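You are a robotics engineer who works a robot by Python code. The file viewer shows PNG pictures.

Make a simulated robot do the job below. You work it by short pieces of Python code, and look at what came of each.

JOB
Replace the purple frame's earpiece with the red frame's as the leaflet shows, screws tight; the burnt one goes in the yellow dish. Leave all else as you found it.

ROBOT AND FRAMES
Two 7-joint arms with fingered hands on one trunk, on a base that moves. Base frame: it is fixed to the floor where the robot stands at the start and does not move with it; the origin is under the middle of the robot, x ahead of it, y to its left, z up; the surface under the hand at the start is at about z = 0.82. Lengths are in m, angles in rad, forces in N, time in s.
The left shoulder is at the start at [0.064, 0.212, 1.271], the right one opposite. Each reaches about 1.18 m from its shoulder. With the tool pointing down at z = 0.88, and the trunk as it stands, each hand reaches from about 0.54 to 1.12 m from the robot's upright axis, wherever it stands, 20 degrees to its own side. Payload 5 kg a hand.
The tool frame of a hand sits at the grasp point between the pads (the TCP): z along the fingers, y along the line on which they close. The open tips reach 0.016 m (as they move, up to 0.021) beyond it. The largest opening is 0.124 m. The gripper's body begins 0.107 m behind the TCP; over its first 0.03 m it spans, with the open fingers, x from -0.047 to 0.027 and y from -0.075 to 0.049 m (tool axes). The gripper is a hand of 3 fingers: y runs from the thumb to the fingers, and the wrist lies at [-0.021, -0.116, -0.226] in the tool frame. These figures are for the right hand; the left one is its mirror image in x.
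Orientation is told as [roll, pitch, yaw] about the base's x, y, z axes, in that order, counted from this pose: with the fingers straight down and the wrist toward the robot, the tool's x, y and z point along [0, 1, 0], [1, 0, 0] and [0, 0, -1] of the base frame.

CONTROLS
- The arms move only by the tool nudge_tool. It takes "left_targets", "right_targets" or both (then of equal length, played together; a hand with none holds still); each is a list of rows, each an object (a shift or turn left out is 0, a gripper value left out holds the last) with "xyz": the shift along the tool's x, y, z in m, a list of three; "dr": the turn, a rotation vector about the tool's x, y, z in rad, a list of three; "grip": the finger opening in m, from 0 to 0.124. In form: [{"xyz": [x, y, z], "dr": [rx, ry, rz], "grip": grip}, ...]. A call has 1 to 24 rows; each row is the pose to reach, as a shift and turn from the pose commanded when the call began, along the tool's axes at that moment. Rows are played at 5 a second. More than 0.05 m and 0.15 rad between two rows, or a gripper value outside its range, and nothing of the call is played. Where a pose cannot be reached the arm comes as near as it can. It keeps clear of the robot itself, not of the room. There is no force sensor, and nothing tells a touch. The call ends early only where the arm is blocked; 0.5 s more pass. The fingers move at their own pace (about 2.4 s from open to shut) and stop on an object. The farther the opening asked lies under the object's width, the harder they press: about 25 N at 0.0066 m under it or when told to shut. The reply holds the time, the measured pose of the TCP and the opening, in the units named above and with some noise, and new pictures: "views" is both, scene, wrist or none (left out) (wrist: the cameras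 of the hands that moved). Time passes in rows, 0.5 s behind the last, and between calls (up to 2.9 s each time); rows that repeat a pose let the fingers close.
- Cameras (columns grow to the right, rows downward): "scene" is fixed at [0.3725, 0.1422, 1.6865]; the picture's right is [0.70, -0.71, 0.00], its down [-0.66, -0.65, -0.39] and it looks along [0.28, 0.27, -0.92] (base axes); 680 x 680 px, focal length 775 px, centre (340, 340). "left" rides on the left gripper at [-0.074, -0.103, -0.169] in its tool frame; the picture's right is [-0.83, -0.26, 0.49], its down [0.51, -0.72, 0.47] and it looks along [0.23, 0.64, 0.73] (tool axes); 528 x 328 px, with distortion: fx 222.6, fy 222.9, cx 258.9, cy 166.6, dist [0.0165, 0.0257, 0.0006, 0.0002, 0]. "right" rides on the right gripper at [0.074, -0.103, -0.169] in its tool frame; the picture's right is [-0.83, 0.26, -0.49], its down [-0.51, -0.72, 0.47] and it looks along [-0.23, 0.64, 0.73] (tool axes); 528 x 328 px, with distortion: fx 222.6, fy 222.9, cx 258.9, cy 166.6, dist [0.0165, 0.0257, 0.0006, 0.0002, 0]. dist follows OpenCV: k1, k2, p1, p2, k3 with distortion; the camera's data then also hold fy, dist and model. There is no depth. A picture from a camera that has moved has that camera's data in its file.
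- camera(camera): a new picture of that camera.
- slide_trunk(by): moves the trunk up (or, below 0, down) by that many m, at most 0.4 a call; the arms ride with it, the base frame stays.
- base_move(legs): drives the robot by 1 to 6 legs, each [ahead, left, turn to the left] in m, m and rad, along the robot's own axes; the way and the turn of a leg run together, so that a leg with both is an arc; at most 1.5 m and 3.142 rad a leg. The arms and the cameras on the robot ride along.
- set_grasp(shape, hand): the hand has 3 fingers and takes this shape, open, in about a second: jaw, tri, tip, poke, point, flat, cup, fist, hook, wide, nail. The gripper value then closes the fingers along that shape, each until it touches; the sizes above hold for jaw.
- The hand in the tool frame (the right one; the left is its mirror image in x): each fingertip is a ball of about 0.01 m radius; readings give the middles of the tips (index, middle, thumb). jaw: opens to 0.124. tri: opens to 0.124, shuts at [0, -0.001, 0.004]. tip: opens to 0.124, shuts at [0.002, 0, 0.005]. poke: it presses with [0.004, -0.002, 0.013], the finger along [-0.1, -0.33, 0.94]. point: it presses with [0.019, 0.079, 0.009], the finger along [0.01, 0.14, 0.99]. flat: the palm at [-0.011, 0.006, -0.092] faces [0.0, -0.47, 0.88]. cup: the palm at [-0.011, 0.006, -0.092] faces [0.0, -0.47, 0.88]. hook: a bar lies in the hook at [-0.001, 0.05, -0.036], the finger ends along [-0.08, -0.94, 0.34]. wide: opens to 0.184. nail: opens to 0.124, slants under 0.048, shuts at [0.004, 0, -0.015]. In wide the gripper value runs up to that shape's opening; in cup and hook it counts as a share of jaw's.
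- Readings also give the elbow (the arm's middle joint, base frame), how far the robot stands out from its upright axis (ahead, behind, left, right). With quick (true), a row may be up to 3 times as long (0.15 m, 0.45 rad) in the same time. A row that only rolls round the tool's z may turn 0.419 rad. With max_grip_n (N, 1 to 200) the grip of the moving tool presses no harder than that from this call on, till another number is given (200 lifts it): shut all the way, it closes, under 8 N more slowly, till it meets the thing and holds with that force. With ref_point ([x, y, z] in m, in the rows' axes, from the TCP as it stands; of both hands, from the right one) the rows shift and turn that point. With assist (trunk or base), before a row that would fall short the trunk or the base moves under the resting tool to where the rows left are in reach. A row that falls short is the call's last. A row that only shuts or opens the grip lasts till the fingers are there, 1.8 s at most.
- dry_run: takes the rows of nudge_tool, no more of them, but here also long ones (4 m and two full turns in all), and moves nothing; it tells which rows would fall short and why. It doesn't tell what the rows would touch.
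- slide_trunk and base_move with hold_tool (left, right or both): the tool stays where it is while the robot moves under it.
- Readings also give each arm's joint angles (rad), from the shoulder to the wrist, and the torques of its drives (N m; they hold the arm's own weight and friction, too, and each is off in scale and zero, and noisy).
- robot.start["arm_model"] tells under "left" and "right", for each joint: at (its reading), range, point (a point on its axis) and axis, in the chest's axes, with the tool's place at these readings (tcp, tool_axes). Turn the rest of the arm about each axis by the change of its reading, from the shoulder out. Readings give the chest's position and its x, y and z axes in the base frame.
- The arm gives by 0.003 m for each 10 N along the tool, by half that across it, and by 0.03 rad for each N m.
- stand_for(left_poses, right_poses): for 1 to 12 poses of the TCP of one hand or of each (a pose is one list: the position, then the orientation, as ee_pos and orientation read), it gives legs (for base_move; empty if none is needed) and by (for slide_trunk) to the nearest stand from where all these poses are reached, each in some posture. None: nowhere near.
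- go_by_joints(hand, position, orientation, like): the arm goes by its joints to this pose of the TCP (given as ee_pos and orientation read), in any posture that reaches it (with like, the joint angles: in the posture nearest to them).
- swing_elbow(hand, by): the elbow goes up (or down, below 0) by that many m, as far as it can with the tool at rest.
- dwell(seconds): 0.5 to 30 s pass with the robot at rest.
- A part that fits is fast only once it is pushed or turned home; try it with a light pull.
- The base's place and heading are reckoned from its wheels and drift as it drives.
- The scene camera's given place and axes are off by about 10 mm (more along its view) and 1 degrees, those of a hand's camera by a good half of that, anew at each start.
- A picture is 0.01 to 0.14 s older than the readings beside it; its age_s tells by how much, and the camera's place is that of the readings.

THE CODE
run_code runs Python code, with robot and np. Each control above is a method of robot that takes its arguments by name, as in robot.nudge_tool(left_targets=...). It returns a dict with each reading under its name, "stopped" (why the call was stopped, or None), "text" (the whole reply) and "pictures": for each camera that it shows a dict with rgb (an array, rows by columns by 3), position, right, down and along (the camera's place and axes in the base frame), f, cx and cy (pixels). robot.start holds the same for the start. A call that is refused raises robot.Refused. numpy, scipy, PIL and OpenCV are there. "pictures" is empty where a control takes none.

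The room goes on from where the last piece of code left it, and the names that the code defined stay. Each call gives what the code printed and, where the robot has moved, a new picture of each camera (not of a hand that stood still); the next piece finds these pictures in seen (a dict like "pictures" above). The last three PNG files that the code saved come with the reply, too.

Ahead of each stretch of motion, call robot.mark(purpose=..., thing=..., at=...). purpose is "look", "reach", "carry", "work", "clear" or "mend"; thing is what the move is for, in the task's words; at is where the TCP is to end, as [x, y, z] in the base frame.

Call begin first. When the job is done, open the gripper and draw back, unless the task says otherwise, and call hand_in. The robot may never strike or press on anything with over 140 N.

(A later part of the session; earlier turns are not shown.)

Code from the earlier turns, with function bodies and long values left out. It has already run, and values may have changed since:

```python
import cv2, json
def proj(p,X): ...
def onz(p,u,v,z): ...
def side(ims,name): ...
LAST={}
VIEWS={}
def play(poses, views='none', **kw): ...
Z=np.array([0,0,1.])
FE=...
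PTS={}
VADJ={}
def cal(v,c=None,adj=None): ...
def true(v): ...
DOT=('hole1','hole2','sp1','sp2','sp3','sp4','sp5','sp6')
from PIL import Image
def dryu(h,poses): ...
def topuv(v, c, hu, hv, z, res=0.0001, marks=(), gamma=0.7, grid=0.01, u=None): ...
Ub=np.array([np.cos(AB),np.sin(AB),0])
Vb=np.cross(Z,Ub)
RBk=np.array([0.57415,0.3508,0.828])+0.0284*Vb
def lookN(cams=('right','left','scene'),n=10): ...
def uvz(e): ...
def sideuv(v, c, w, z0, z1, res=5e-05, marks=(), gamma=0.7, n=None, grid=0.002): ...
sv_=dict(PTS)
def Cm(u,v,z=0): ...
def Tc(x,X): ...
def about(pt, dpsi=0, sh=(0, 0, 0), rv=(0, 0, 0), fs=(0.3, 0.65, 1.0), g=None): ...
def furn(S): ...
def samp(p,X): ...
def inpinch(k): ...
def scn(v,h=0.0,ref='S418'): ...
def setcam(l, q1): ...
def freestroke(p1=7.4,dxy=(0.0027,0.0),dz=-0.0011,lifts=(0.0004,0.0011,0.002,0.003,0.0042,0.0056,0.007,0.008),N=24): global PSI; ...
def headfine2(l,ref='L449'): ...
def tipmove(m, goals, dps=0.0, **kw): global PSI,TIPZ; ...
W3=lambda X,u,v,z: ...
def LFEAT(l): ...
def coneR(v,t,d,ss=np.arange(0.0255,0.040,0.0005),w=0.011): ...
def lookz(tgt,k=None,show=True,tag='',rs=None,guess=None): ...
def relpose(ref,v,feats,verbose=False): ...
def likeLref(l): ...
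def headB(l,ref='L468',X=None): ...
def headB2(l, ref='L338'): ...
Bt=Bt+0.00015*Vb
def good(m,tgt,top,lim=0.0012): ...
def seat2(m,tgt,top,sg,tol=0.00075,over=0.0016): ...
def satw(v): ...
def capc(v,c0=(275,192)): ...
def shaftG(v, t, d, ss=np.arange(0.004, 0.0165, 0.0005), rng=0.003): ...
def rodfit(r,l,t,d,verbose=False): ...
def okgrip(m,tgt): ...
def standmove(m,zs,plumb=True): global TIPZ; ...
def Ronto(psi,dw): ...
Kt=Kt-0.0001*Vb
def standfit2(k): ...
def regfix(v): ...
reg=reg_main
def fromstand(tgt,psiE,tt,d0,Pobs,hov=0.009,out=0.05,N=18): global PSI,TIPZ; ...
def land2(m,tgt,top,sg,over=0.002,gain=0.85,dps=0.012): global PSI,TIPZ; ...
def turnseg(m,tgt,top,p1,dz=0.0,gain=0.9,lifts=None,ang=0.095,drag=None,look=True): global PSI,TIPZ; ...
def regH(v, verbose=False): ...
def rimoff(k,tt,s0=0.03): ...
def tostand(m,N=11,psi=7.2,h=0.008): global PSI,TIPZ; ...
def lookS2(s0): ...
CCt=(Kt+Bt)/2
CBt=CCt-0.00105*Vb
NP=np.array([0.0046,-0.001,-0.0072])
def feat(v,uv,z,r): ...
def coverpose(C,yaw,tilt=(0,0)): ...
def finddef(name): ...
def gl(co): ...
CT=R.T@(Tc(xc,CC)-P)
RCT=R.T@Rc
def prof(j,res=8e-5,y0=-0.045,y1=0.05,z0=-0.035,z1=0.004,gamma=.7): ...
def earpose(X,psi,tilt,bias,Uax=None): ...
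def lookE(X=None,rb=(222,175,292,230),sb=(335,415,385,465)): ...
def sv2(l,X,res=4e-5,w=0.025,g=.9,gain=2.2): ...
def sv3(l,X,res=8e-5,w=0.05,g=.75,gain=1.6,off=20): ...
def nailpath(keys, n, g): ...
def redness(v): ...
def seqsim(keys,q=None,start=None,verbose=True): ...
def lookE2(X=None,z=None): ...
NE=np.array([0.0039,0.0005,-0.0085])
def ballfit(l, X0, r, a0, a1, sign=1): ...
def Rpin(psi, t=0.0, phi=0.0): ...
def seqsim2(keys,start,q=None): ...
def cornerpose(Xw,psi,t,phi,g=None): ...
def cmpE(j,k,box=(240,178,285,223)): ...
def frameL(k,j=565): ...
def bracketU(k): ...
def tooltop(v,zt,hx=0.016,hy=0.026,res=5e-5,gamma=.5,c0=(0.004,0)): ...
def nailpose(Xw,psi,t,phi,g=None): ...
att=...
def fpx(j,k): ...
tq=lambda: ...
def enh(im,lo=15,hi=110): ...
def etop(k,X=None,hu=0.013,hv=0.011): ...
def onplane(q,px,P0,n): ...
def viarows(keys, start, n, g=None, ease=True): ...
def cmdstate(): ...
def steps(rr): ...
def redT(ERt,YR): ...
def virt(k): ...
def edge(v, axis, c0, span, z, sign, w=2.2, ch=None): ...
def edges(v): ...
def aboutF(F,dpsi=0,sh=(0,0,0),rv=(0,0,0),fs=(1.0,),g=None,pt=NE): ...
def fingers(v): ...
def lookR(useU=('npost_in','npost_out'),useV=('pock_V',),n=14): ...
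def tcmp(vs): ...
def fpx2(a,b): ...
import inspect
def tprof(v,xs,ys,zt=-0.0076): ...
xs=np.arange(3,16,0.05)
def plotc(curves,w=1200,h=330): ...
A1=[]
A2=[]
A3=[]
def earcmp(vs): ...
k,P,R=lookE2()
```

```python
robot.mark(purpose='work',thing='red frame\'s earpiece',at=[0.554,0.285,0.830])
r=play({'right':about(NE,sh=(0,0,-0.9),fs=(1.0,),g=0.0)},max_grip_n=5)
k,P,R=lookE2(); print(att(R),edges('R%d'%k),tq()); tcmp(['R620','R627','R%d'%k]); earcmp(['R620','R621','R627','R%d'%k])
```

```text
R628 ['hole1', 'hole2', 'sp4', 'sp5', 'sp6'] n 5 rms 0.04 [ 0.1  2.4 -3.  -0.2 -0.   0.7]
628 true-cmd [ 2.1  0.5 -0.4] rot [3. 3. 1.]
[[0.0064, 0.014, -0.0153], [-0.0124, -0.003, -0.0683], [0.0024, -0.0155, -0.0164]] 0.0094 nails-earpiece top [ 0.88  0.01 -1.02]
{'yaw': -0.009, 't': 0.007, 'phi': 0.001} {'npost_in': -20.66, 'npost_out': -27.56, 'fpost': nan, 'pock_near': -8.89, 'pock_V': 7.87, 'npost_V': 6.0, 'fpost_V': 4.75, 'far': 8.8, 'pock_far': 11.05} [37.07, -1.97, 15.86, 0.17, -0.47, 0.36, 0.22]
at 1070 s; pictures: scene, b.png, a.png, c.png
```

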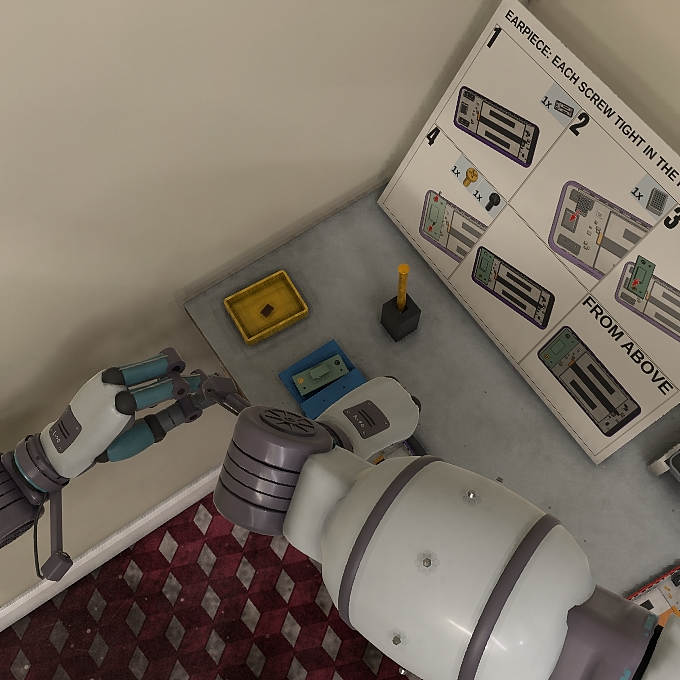

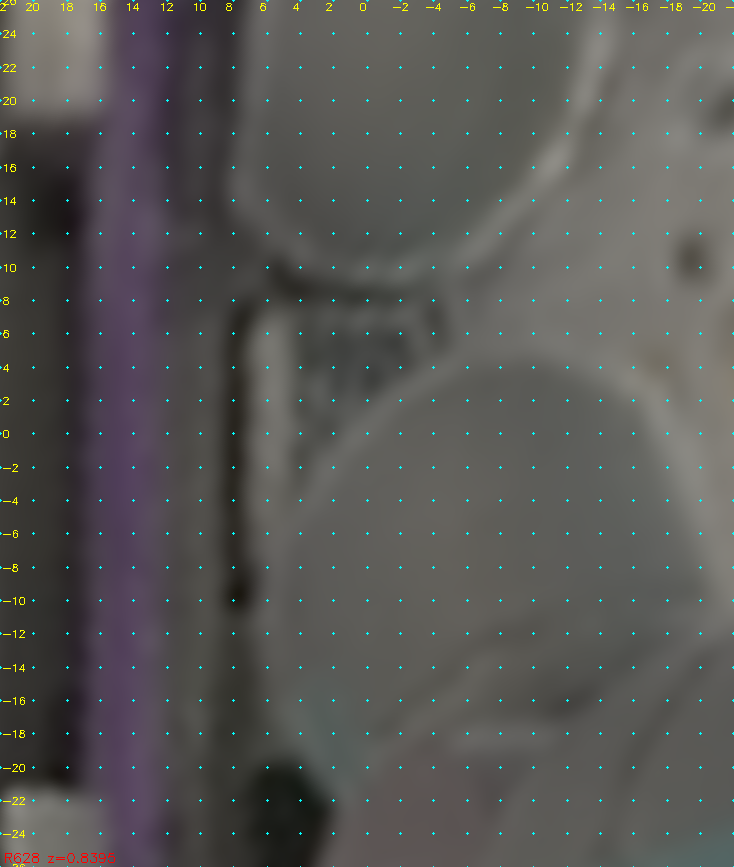

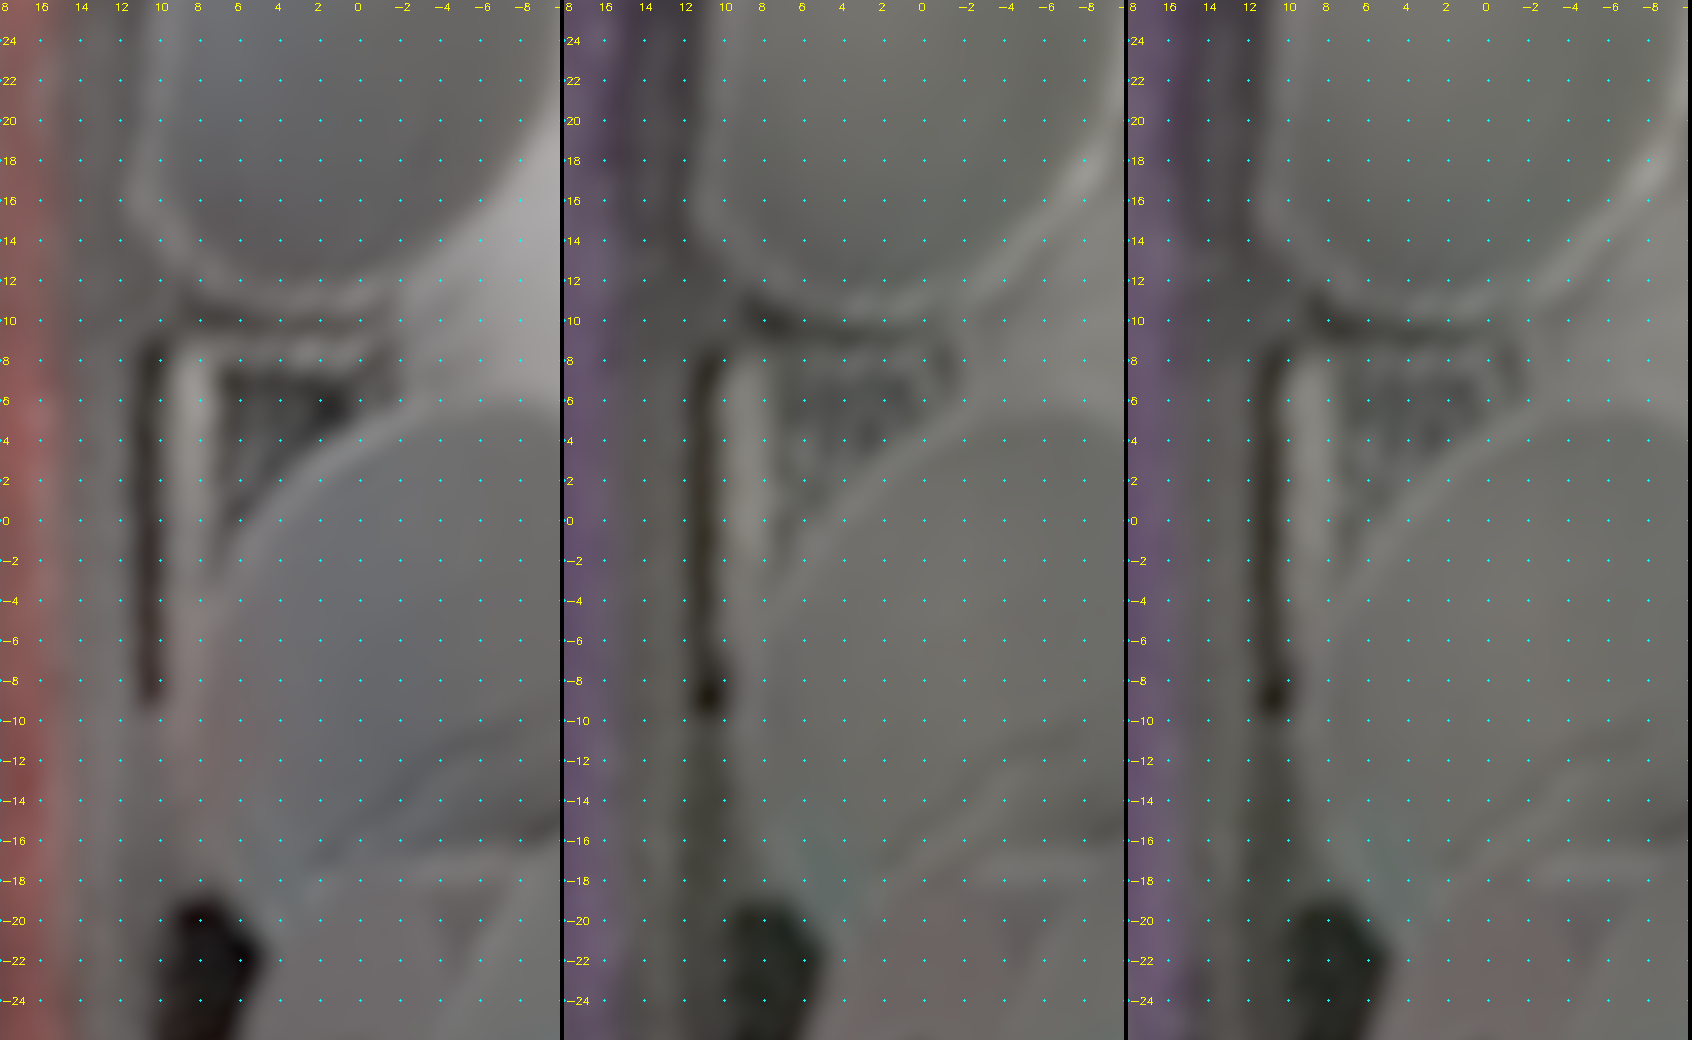

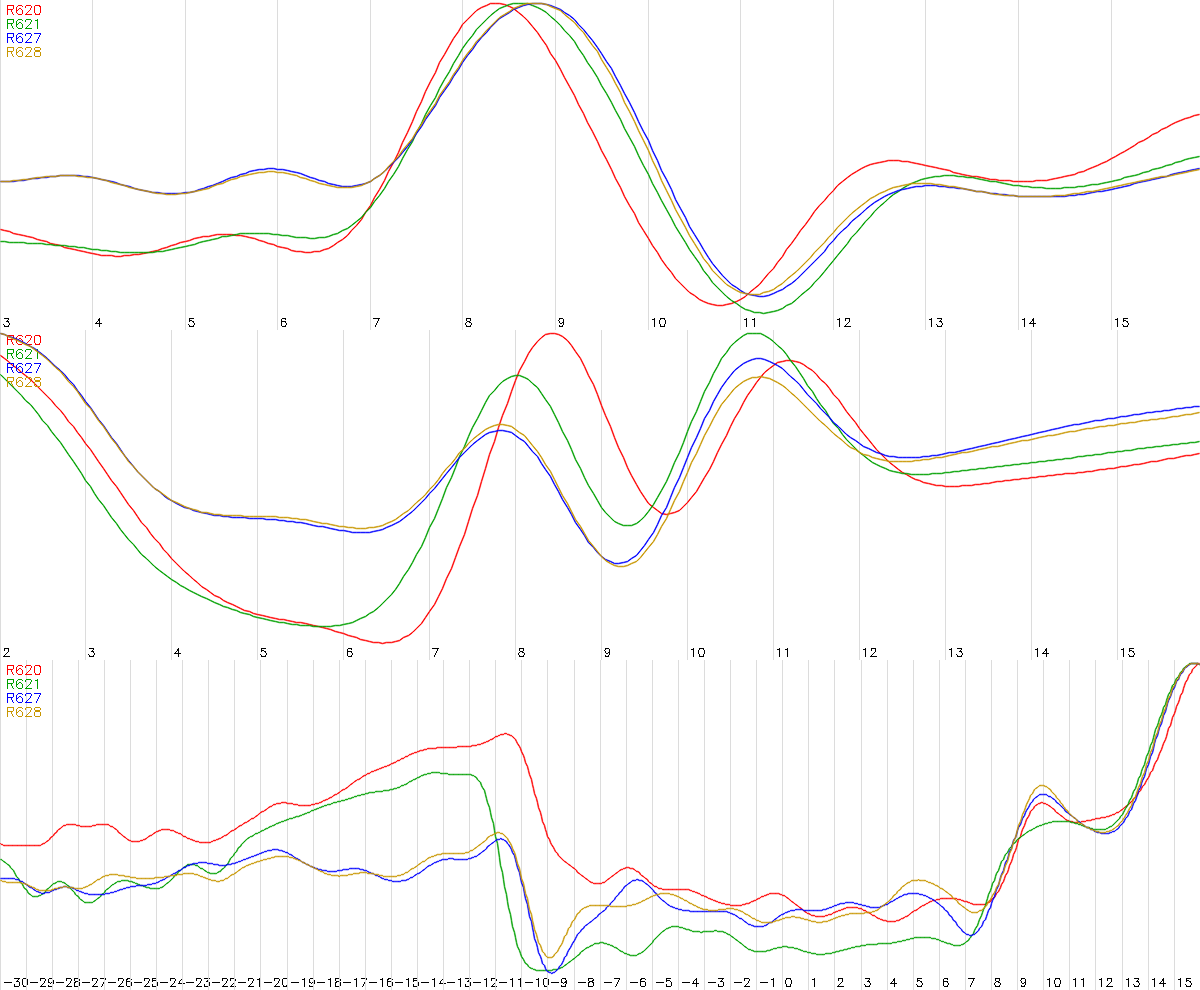

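```python
robot.mark(purpose='clear',thing='red frame\'s earpiece',at=[0.554,0.285,0.873])
rr=about(NE,sh=(0,0,0.8),fs=(1.0,),g=0.0115)+about(NE,sh=(0,0,0.8),fs=(1.0,1.0),g=0.0115)
for dz in (2.5,5,10,20,33,43): rr+=about(NE,sh=(0,0,dz),fs=(1.0,),g=0.0115)
r=play({'right':rr})
k,P,R=lookE2(); print(att(R),edges('R%d'%k))
side([etop(k)],'a.png')
```

```text
R629 ['hole1', 'hole2', 'sp4', 'sp5', 'sp6', 'pinb'] n 6 rms 0.16 [ 0.4  2.9 -2.9 -0.   0.2 -0.1]
629 true-cmd [ 2.1  0.1 -3.3] rot [ 3.  4. -0.]
[[0.0049, 0.0164, -0.014], [-0.0117, -0.0051, -0.0569], [0.0033, -0.0174, -0.0176]] 0.0115 nails-earpiece top [ 0.94 -0.32 39.06]
{'yaw': -0.01, 't': 0.005, 'phi': 0.002} {'npost_in': -20.08, 'npost_out': -27.96, 'fpost': 19.93, 'pock_near': -9.18, 'pock_V': 7.63, 'npost_V': 7.03, 'fpost_V': 6.96, 'far': 8.37, 'pock_far': 9.57}
at 1072 s; pictures: scene, right, b.png, c.png, a.png
```

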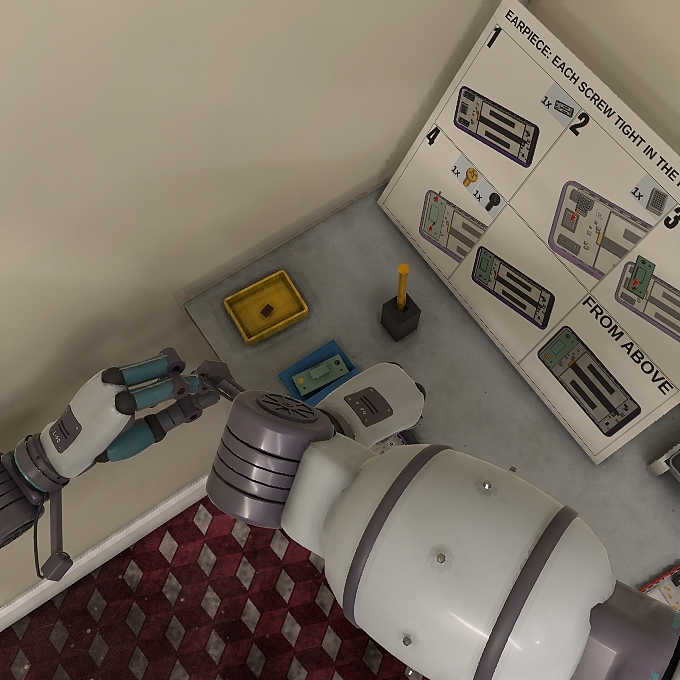

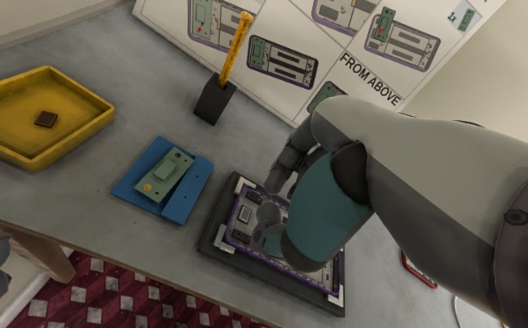

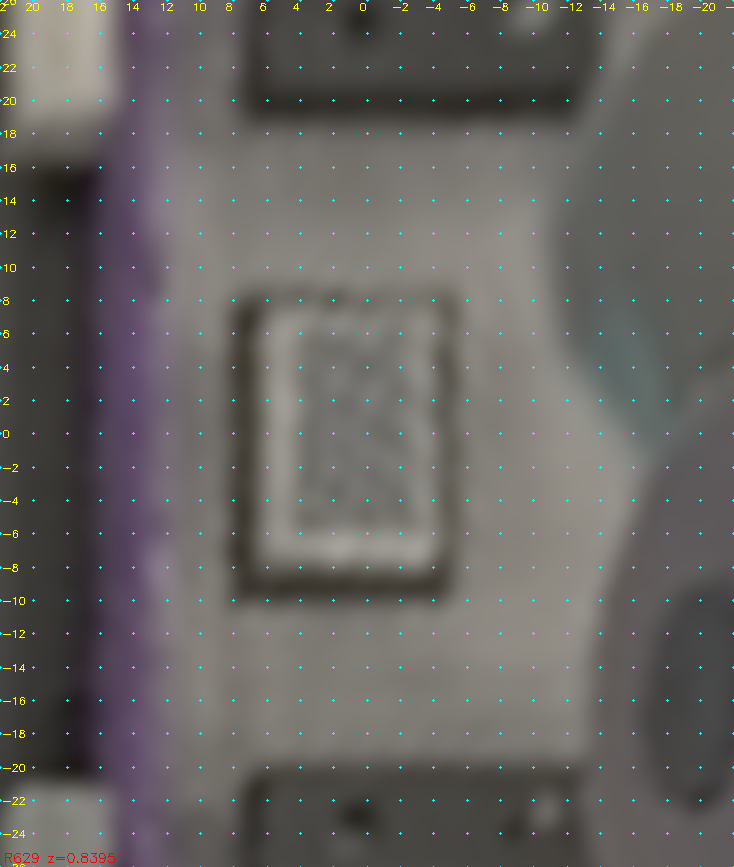

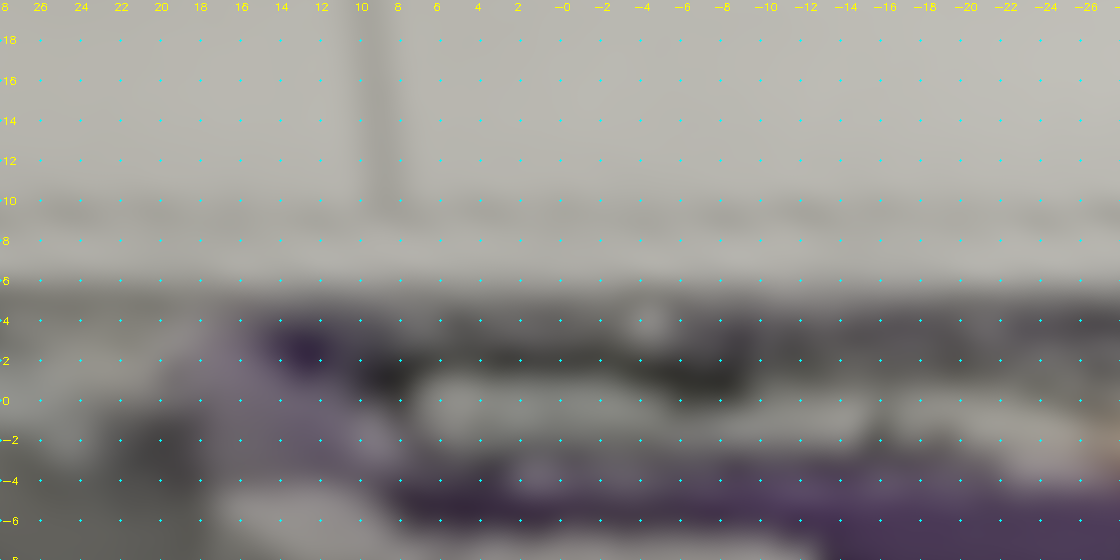

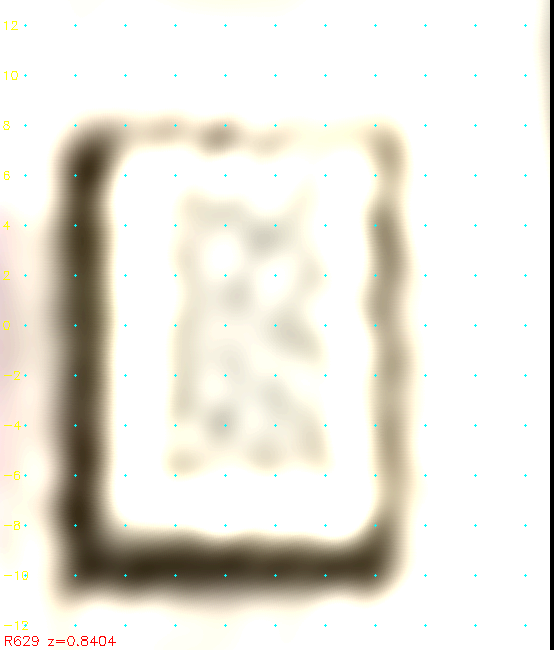

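```python
for k_ in range(608,630):
    v='R%d'%k_
    if v in VIEWS:
        P_,R_=true(v); print(v,np.round(P_+R_@NE,4),round(float(np.arctan2(R_[1,1],R_[0,1])),3))
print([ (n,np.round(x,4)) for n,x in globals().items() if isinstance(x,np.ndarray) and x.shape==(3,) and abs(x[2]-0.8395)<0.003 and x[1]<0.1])
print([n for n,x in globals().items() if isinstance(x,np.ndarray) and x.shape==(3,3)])
```

```text
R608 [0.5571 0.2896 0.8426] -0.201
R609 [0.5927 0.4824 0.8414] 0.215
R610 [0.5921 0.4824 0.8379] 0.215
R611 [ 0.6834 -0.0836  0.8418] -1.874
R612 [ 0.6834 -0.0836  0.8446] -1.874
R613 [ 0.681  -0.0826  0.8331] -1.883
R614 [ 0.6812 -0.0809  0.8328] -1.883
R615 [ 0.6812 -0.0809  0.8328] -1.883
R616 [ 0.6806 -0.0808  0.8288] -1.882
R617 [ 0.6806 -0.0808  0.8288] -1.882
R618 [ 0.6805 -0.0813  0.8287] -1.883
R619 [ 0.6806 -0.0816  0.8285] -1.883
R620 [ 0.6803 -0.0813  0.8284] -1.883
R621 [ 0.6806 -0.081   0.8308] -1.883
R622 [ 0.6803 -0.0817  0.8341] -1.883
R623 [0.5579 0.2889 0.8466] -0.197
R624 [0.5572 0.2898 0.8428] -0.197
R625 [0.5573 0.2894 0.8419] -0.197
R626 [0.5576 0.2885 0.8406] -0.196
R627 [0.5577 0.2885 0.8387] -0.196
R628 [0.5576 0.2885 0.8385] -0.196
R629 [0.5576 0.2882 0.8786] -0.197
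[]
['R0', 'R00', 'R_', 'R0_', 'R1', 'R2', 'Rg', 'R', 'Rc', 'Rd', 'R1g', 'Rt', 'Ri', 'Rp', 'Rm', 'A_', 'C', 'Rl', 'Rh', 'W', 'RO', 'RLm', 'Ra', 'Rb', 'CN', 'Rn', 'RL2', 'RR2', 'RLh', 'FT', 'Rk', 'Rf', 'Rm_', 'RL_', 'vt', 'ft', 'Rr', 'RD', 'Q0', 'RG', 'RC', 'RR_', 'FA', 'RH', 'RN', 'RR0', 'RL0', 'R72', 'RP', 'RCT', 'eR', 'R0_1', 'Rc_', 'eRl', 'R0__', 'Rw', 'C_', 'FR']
at 1072 s; pictures: none, as the robot has not moved
```

```python
print(CT,RCT,NP,CBt,CCt,Bt,Kt,RBk); print(PTS.keys()); print(sv_)
for k_ in range(505,542):
    v='R%d'%k_
    if v in VIEWS:
        P_,R_=true(v); print(v,uvz(P_+R_@NP-CCt),uvz(P_+R_@NP-RBk),round(float(np.arctan2(R_[1,1],R_[0,1]))+2*np.pi,3),att(R_))
```

```text
[ 0.0058 -0.0014 -0.0083] [[-0.9754  0.2109  0.0641]
 [ 0.2028  0.9725 -0.1146]
 [-0.0865 -0.0987 -0.9913]] [ 0.0046 -0.001  -0.0072] [0.5566 0.2876 0.8417] [0.5568 0.2886 0.8417] [0.5332 0.2932 0.8417] [0.5804 0.2841 0.8417] [0.5794 0.3787 0.828 ]
dict_keys(['hole1', 'hole2', 'sp1', 'sp2', 'sp3', 'sp4', 'sp5', 'sp6', 'strB', 'pinb', 'pink'])
{'brass': array([0.5337, 0.2931, 0.8417]), 'black': array([0.5809, 0.2841, 0.8417]), 'pinb': array([0.5318, 0.2832, 0.8416]), 'pink': array([0.579 , 0.2742, 0.8416]), 'hole1': array([0.5604, 0.3534, 0.828 ]), 'hole2': array([0.5879, 0.3482, 0.828 ]), 'sp1': array([0.6184, 0.2567, 0.8201]), 'sp2': array([0.7018, 0.2276, 0.8199]), 'sp3': array([0.6359, 0.2024, 0.82  ]), 'sp4': array([0.5261, 0.3874, 0.8201]), 'sp5': array([0.6252, 0.3686, 0.8201]), 'sp6': array([0.5452, 0.4244, 0.8202]), 'strB': array([0.5618, 0.2144, 0.84  ])}
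R505 [22.43  2.01 95.41] [ 16.9  -90.7  109.09] 7.274 {'yaw': 1.178, 't': 0.088, 'phi': -0.03}
R506 [26.73 -0.98 94.37] [ 21.2  -93.68 108.04] 4.503 {'yaw': -1.593, 't': 0.087, 'phi': -0.02}
R507 [23.64  0.73 99.26] [ 18.11 -91.98 112.94] 4.505 {'yaw': -1.591, 't': 0.087, 'phi': -0.022}
R508 [21.96  2.02 96.39] [ 16.43 -90.68 110.07] 4.537 {'yaw': -1.559, 't': 0.085, 'phi': -0.021}
R509 [25.36 -2.99 99.69] [ 19.83 -95.7  113.37] 7.447 {'yaw': 1.35, 't': 0.091, 'phi': -0.021}
R510 [120.82  91.85 130.12] [115.29  -0.86 143.79] 7.2 {'yaw': 1.104, 't': 0.064, 'phi': -0.041}
R511 [122.3   93.46  99.09] [116.77   0.76 112.77] 7.201 {'yaw': 1.105, 't': 0.064, 'phi': -0.041}
R512 [122.3   93.41  94.13] [116.77   0.71 107.8 ] 7.2 {'yaw': 1.104, 't': 0.066, 'phi': -0.041}
R513 [121.81  93.75  97.83] [116.28   1.05 111.51] 7.199 {'yaw': 1.103, 't': 0.065, 'phi': -0.041}
R514 [120.64  92.48  91.33] [115.11  -0.22 105.01] 7.2 {'yaw': 1.103, 't': 0.097, 'phi': -0.051}
R515 [119.7   93.02  89.28] [114.17   0.32 102.96] 7.2 {'yaw': 1.104, 't': 0.097, 'phi': -0.051}
R516 [100.13 104.1   91.06] [ 94.6   11.4  104.73] 7.214 {'yaw': 1.117, 't': 0.039, 'phi': 0.269}
R517 [ 98.92 104.81  92.52] [ 93.39  12.11 106.2 ] 7.213 {'yaw': 1.117, 't': 0.037, 'phi': 0.269}
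R518 [ 27.32   0.72 102.45] [ 21.79 -91.98 116.13] 4.42 {'yaw': -1.676, 't': 0.067, 'phi': -0.012}
R519 [26.85  1.18 95.56] [ 21.32 -91.52 109.24] 4.468 {'yaw': -1.628, 't': 0.068, 'phi': -0.014}
R520 [23.53  2.99 95.85] [ 18.   -89.72 109.52] 5.454 {'yaw': -0.642, 't': 0.069, 'phi': -0.015}
R521 [ 22.23  -3.1  101.08] [ 16.7  -95.81 114.75] 7.495 {'yaw': 1.399, 't': 0.072, 'phi': -0.025}
R522 [-24.4    1.39 103.05] [-29.93 -91.31 116.73] 5.335 {'yaw': -0.761, 't': 0.068, 'phi': -0.02}
R523 [-24.52   1.11  94.56] [-30.05 -91.6  108.23] 5.379 {'yaw': -0.717, 't': 0.067, 'phi': -0.017}
R524 [-24.88   0.23  99.98] [-30.41 -92.47 113.66] 7.249 {'yaw': 1.152, 't': 0.072, 'phi': -0.027}
R525 [116.68  93.03 132.92] [111.15   0.33 146.6 ] 7.203 {'yaw': 1.107, 't': 0.075, 'phi': -0.006}
R526 [116.56  91.79  99.78] [111.03  -0.91 113.46] 7.203 {'yaw': 1.107, 't': 0.076, 'phi': -0.007}
R527 [116.73  92.15  92.78] [111.2   -0.56 106.46] 7.202 {'yaw': 1.106, 't': 0.076, 'phi': -0.007}
R528 [-0.43 -1.66  6.81] [ -5.96 -94.36  20.49] 7.623 {'yaw': 1.526, 't': 0.001, 'phi': -0.006}
R529 [ 0.11 -1.97  0.44] [ -5.42 -94.67  14.12] 7.621 {'yaw': 1.525, 't': 0.001, 'phi': -0.006}
R530 [ 0.7  -1.45  0.77] [ -4.83 -94.15  14.44] 7.621 {'yaw': 1.525, 't': 0.001, 'phi': -0.006}
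R531 [ 0.71 -1.42  0.73] [ -4.82 -94.12  14.4 ] 7.621 {'yaw': 1.525, 't': 0.001, 'phi': -0.006}
R532 [ 0.04 -0.05  5.13] [ -5.49 -92.76  18.81] 7.623 {'yaw': 1.527, 't': -0.0, 'phi': -0.006}
R533 [-0.69  0.1  20.47] [ -6.22 -92.6   34.15] 7.623 {'yaw': 1.526, 't': -0.0, 'phi': -0.006}
R534 [ 7.46 94.68 -3.18] [ 1.93  1.98 10.5 ] 7.531 {'yaw': 1.435, 't': 0.008, 'phi': -0.071}
R535 [ 6.12 96.75 -5.96] [0.59 4.05 7.72] 7.531 {'yaw': 1.435, 't': 0.009, 'phi': -0.07}
R536 [  7.42  95.17 -11.63] [1.89 2.47 2.05] 7.531 {'yaw': 1.435, 't': -0.05, 'phi': -0.062}
R537 [ 7.83 95.21 -1.63] [ 2.3   2.51 12.05] 7.531 {'yaw': 1.434, 't': -0.05, 'phi': -0.062}
R538 [0.96 0.77 5.39] [ -4.57 -91.93  19.06] 7.634 {'yaw': 1.538, 't': 0.132, 'phi': -0.004}
R539 [-0.35 -1.48 -1.63] [ -5.88 -94.19  12.05] 7.632 {'yaw': 1.536, 't': 0.132, 'phi': -0.004}
R540 [ 1.06 -1.96 -4.  ] [ -4.47 -94.66   9.68] 7.632 {'yaw': 1.535, 't': 0.133, 'phi': -0.005}
R541 [0.68 2.6  4.82] [ -4.85 -90.11  18.5 ] 6.06 {'yaw': -0.036, 't': 0.006, 'phi': -0.003}
at 1072 s; pictures: none, as the robot has not moved
```

```python
print(FE,DOT)
side([np.vstack([tooltop('R%d'%k_,-0.0072,hx=0.038,hy=0.028,res=1.4e-4) for k_ in ks]) for ks in ((528,531),(529,532),(530,533))],'a.png')
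side([np.vstack([tooltop('R%d'%k_,-0.0072,hx=0.038,hy=0.028,res=1.4e-4) for k_ in ks]) for ks in ((534,536),(535,537))],'b.png')
```

```text
{'brass': (0.839, 0.005), 'black': (0.839, 0.005), 'pinb': (0.839, 0.0035), 'pink': (0.839, 0.0035), 'hole1': (0.826, 0.0035), 'hole2': (0.826, 0.0035), 'sp1': (0.818, 0.004), 'sp2': (0.818, 0.004), 'sp3': (0.818, 0.004), 'sp4': (0.818, 0.004), 'sp5': (0.818, 0.004), 'sp6': (0.818, 0.004), 'strA': (0.834, 0.0075, 0.028), 'strB': (0.834, 0.0075, 0.028), 'drvtop': None} ('hole1', 'hole2', 'sp1', 'sp2', 'sp3', 'sp4', 'sp5', 'sp6')
at 1072 s; pictures: a.png, b.png
```

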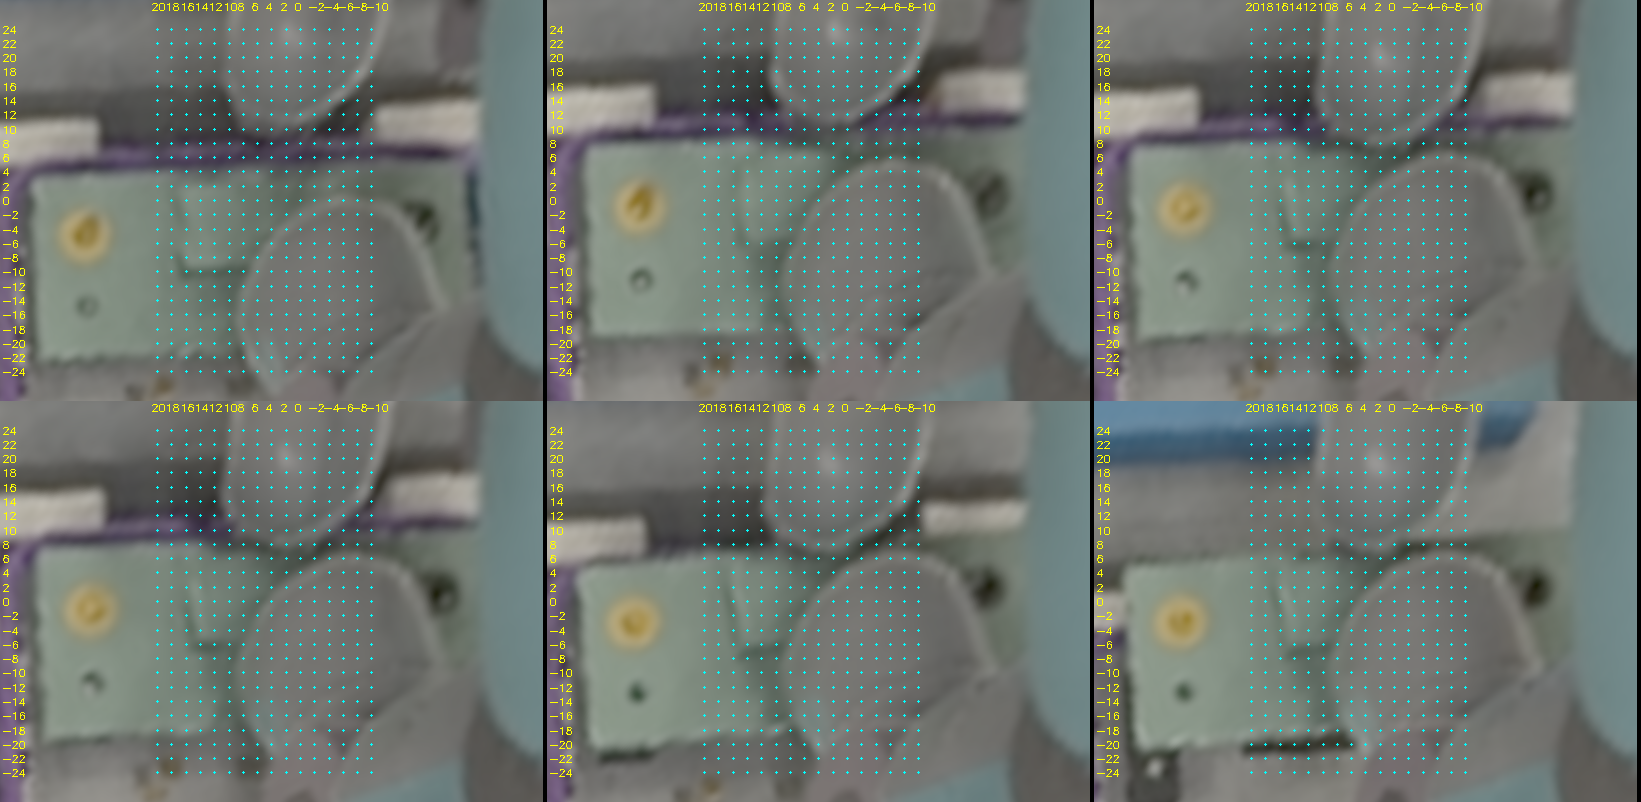

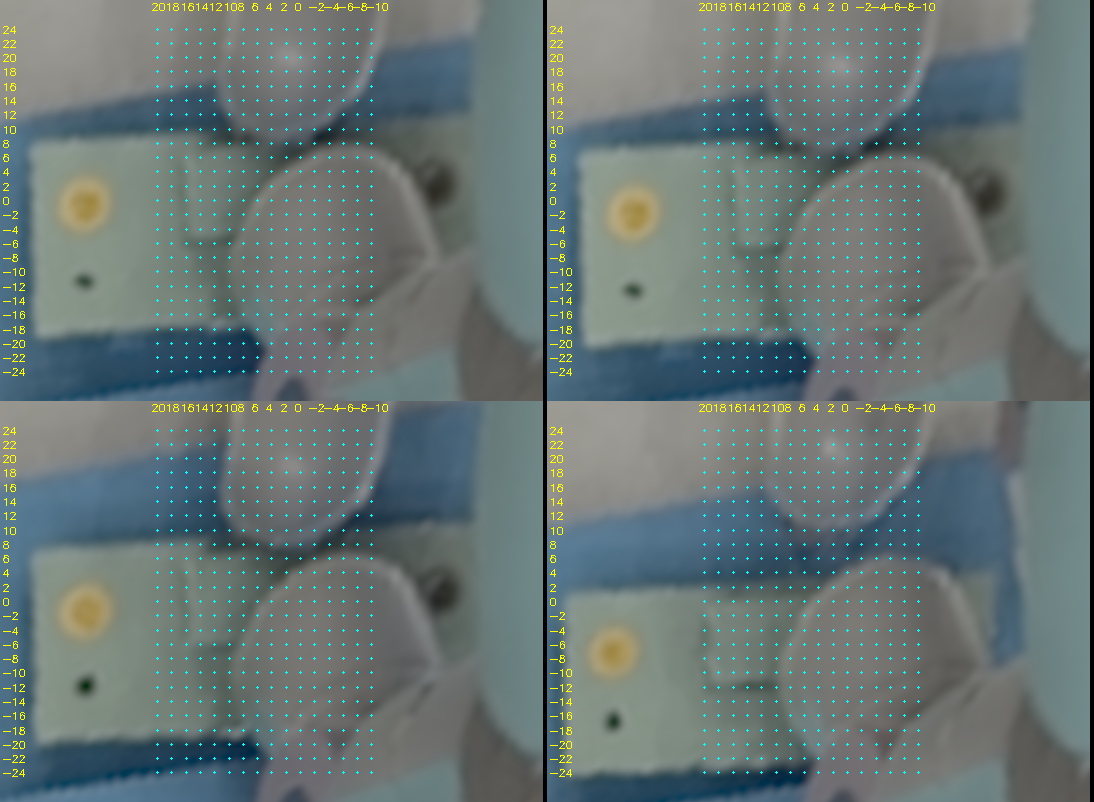

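```python
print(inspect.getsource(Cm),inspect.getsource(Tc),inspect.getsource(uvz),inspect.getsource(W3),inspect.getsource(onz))
side([topuv('R629',CCt,0.036,0.022,0.8405,res=7e-5,u=Ub,grid=0.002,gamma=.6),topuv('R629',RBk,0.036,0.022,0.8292,res=7e-5,u=Ub,grid=0.002,gamma=.7)],'a.png')
print(uvz(PTS['pinb']-CCt),uvz(PTS['pink']-CCt),uvz(sv_['brass']-CCt),uvz(sv_['black']-CCt),uvz(Bt-CCt),uvz(Kt-CCt))
```

```text
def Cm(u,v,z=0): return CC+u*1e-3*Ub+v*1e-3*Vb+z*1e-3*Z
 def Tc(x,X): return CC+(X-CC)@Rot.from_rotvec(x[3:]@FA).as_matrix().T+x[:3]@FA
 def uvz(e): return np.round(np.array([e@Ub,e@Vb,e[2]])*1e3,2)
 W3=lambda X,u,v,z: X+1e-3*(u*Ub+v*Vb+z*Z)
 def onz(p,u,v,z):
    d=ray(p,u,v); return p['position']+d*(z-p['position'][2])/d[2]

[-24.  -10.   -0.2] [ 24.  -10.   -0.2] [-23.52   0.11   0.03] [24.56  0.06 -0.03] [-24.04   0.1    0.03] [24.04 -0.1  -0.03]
at 1072 s; pictures: a.png
```

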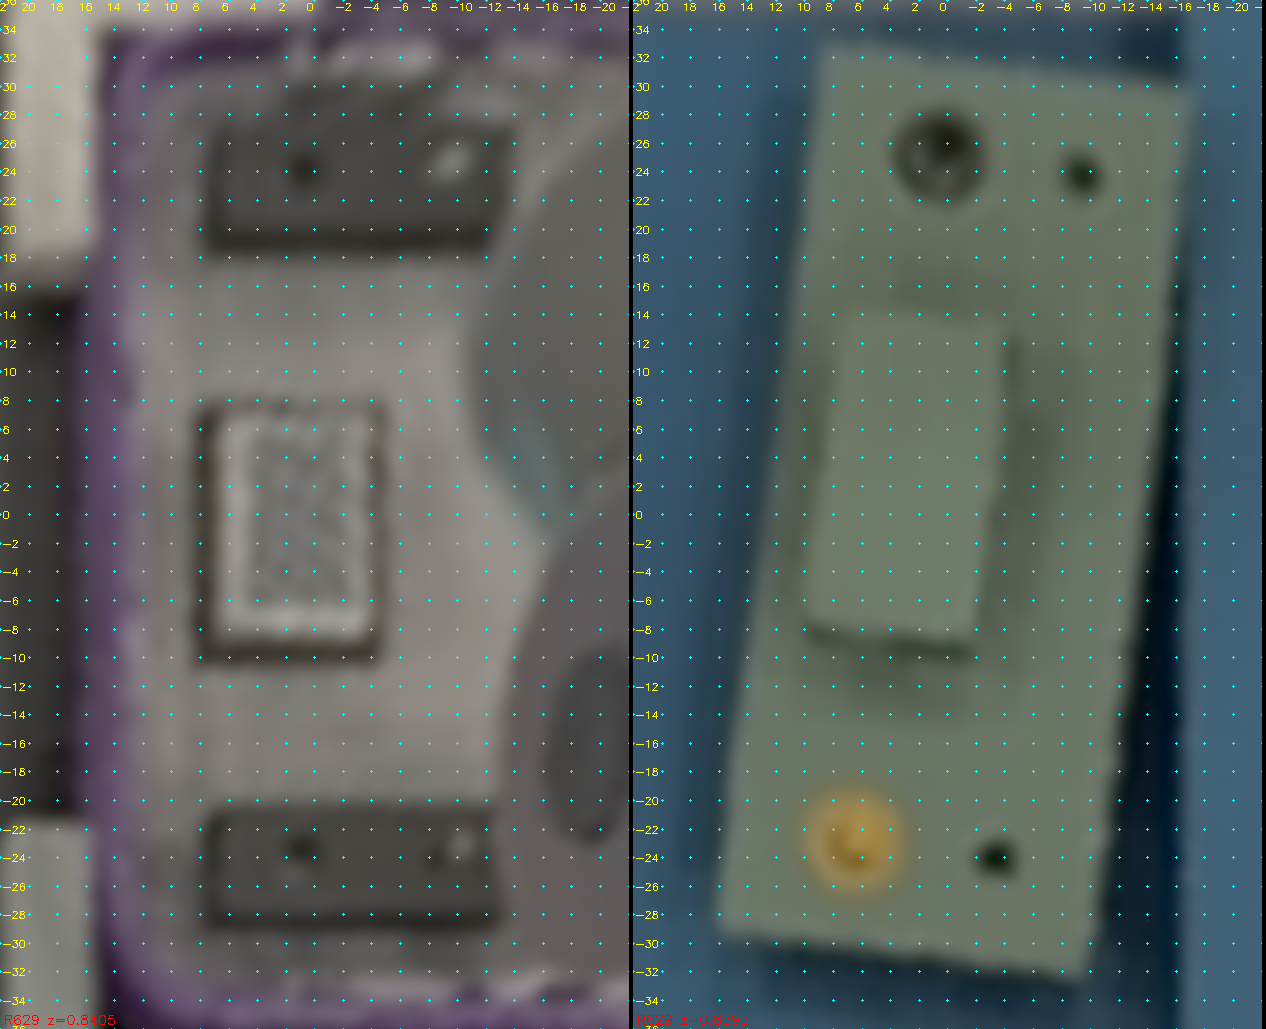

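```python
FRP={k_:PTS.pop(k_) for k_ in ('pinb','pink','strB')}
reg('R629')
q_=cal('R629')
def at(v,X,z,r):
    q=cal(v); uv=feat(v,proj(q,np.r_[X[:2],z]),z,r); return onz(q,*uv,z)
HB=at('R629',W3(CCt,-23.5,0.75,0),0.8405,0.002); HK=at('R629',W3(CCt,24.3,0.6,0),0.8405,0.002); print('holes',uvz(HB-CCt),uvz(HK-CCt))
cb=at('R629',W3(RBk,-22.8,6.6,0),0.8292,0.005); ck=at('R629',W3(RBk,24.9,0.6,0),0.8292,0.005); pb=at('R629',W3(RBk,-24.1,-3.4,0),0.8292,0.0025); pk=at('R629',W3(RBk,23.8,-9.4,0),0.8292,0.0025)
for x_ in (cb,ck,pb,pk): print(uvz(x_-RBk))
cyaw=np.arctan2((pk-pb)@Vb,(pk-pb)@Ub); FC=np.array([np.cos(cyaw)*Ub+np.sin(cyaw)*Vb,-np.sin(cyaw)*Ub+np.cos(cyaw)*Vb,Z])
CRt=(pb+pk)/2+0.010*FC[1]; CRb=CRt-0.00105*FC[1]; print(cyaw,uvz(CRt-RBk),uvz(CRb-RBk))
psiC=7.667-0.02+cyaw; st=cmdstate(); print(st,psiC)
Xh=CRb+np.array([0,0,0.0013+0.008])
q=seqsim2([('mid',W3(CRb,-4,-25,36),(7.15,0.005,0)),('hover',Xh,(psiC,0.005,0)),('up',CRb+[0,0,0.035],(psiC,0.005,0)),('frame',CCt+[0,0,0.02],(7.647,0.005,0)),('down',CCt,(7.647,0.005,0))],st)
print(robot.start['arm_model']['right'][6] if isinstance(robot.start['arm_model']['right'],list) else robot.start['arm_model']['right'].keys())
```

```text
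R629 ['hole1', 'hole2', 'sp4', 'sp5', 'sp6'] n 5 rms 0.04 [ 0.6  3.  -3.4 -0.1  0.1  0.1]
holes [-23.28   0.97  -1.18] [24.11  0.92 -1.18]
[-22.87   6.57   1.2 ]
[25.01  0.57  1.2 ]
[-24.09  -3.38   1.2 ]
[23.64 -9.32  1.2 ]
-0.12382845756569251 [1.01 3.58 1.2 ] [0.88 2.54 1.2 ]
(array([0.5574, 0.2877, 0.8794]), (np.float64(6.086), np.float64(0.011000000000000012), np.float64(0.0039997580011496055))) 7.523171542434308
mid [ 2.    0.03 -1.95  1.62 -2.22  0.78 -2.05  1.25] err 0.000 room [0.128 0.321 0.034] leaf 0.168 left 0.084
hover [ 2.01 -0.04 -2.04  1.44 -1.8   0.49 -2.69  1.25] err 0.000 room [0.099 0.321 0.007] leaf 0.170 left 0.096
up [ 2.05 -0.03 -2.03  1.47 -1.77  0.5  -2.7   1.27] err 0.000 room [0.099 0.321 0.02 ] leaf 0.177 left 0.097
frame [ 2.09  0.14 -2.08  1.67 -1.72  0.43 -2.86  1.29] err 0.000 room [0.13  0.321 0.03 ] leaf 0.186 left 0.099
down [ 2.08  0.13 -2.11  1.65 -1.74  0.4  -2.85  1.28] err 0.000 room [0.194 0.321 0.01 ] leaf 0.180 left 0.118
dict_keys(['at', 'range', 'point', 'axis', 'slides', 'tcp', 'tool_axes'])
at 1072 s; pictures: none, as the robot has not moved
```

```python
print(robot.start['arm_model']['right']['range'])
bias=np.array([0.0012,-0.0008,-0.0027]); st=cmdstate()
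rr=viarows([(W3(CRb,-4,-25,36),(7.15,0.005,0)),(Xh+[0,0,0.004],(psiC-0.02,0.005,0)),(Xh,(psiC,0.005,0))],st,18,g=0.0105); steps(rr); print(dryu('right',rr))
robot.mark(purpose='reach',thing='green cover',at=[float(x) for x in rr[-1][0]])
r=play({'right':rr})
def lookC(X,z=None):
    k,P,R=lookN(n=14); VADJ['L%d'%k]=VADJ['L538'].copy(); print(LAST['right_fingertips'],LAST['right_finger_gap'],'NE-X',uvz(P+R@NE-X),att(R),'elbow',np.round(LAST['right_elbow'],3) if 'right_elbow' in LAST else '')
    Image.fromarray(topuv('R%d'%k,X,0.036,0.026,X[2] if z is None else z,res=8e-5,u=Ub,grid=0.002,gamma=.7)).save('b.png')
    Image.fromarray(sideuv('L%d'%k,X,0.028,-0.008,0.02,res=5e-5,grid=0.002,gamma=.6)).save('c.png'); return k,P,R
k,P,R=lookC(CRb)
```

```text
[[-1.15192, 2.96706], [-0.40143, 2.56563], [-2.56563, 2.56563], [0.03491, 2.51327], [-2.86234, 2.86234], [-2.00713, 2.00713], [-3.00197, 3.00197]]
rows 18 max step 0.010 0.100
every row is in reach
R630 ['hole1', 'sp4', 'sp6'] n 3 rms 0.08 [-0.8  1.2 -2.4 -0.4 -0.1  0.5]
630 true-cmd [ 1.4 -0.8 -2.7] rot [-2.  0. -4.]
[[0.0049, 0.0164, -0.014], [-0.0117, -0.0051, -0.0569], [0.0033, -0.0174, -0.0176]] 0.0115 NE-X [0.21 0.07 9.32] {'yaw': 1.423, 't': 0.003, 'phi': -0.0} elbow [ 0.492 -0.136  1.243]
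at 1076 s; pictures: scene, right, b.png, c.png
```

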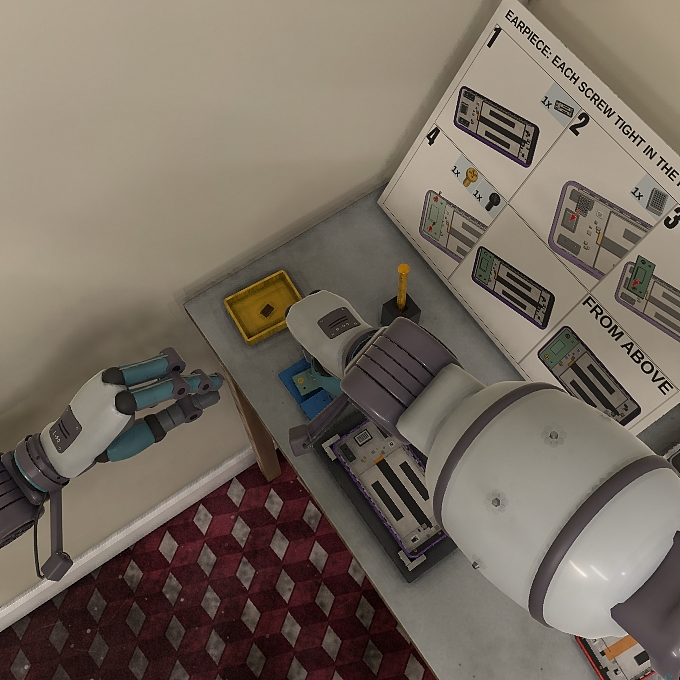

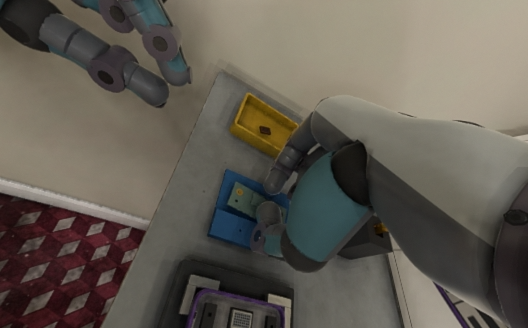

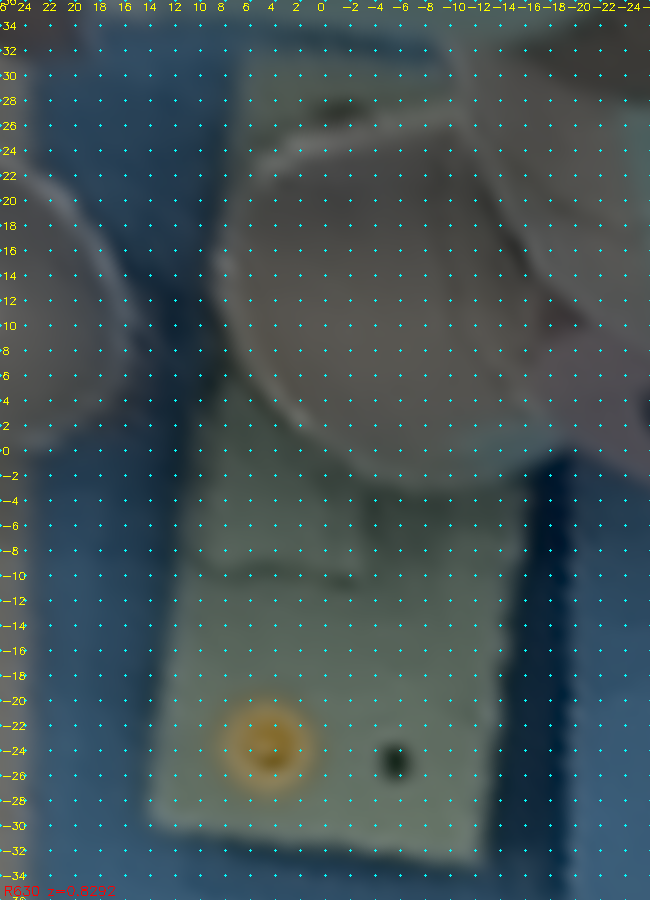

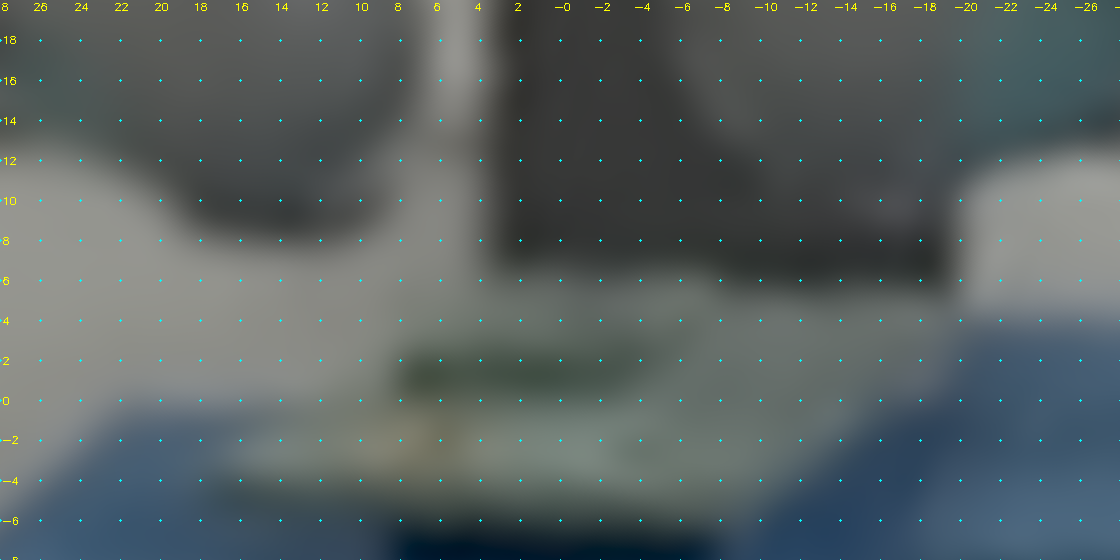

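```python
side([topuv(v,RBk,0.045,0.04,0.828,res=1.4e-4,u=Ub,grid=0.005,gamma=.7) for v in ('R533','R629','R630')],'a.png')
side([topuv('R630',CCt,0.036,0.022,0.8405,res=7e-5,u=Ub,grid=0.002,gamma=.6),topuv('S630',CCt,0.036,0.022,0.8405,res=7e-5,u=Ub,grid=0.002,gamma=.6)],'b.png')
side([sideuv('L533',RBk,0.045,-0.012,0.012,res=8e-5,grid=0.005,gamma=.6)],'c.png')
```

```text
at 1076 s; pictures: a.png, b.png, c.png
```

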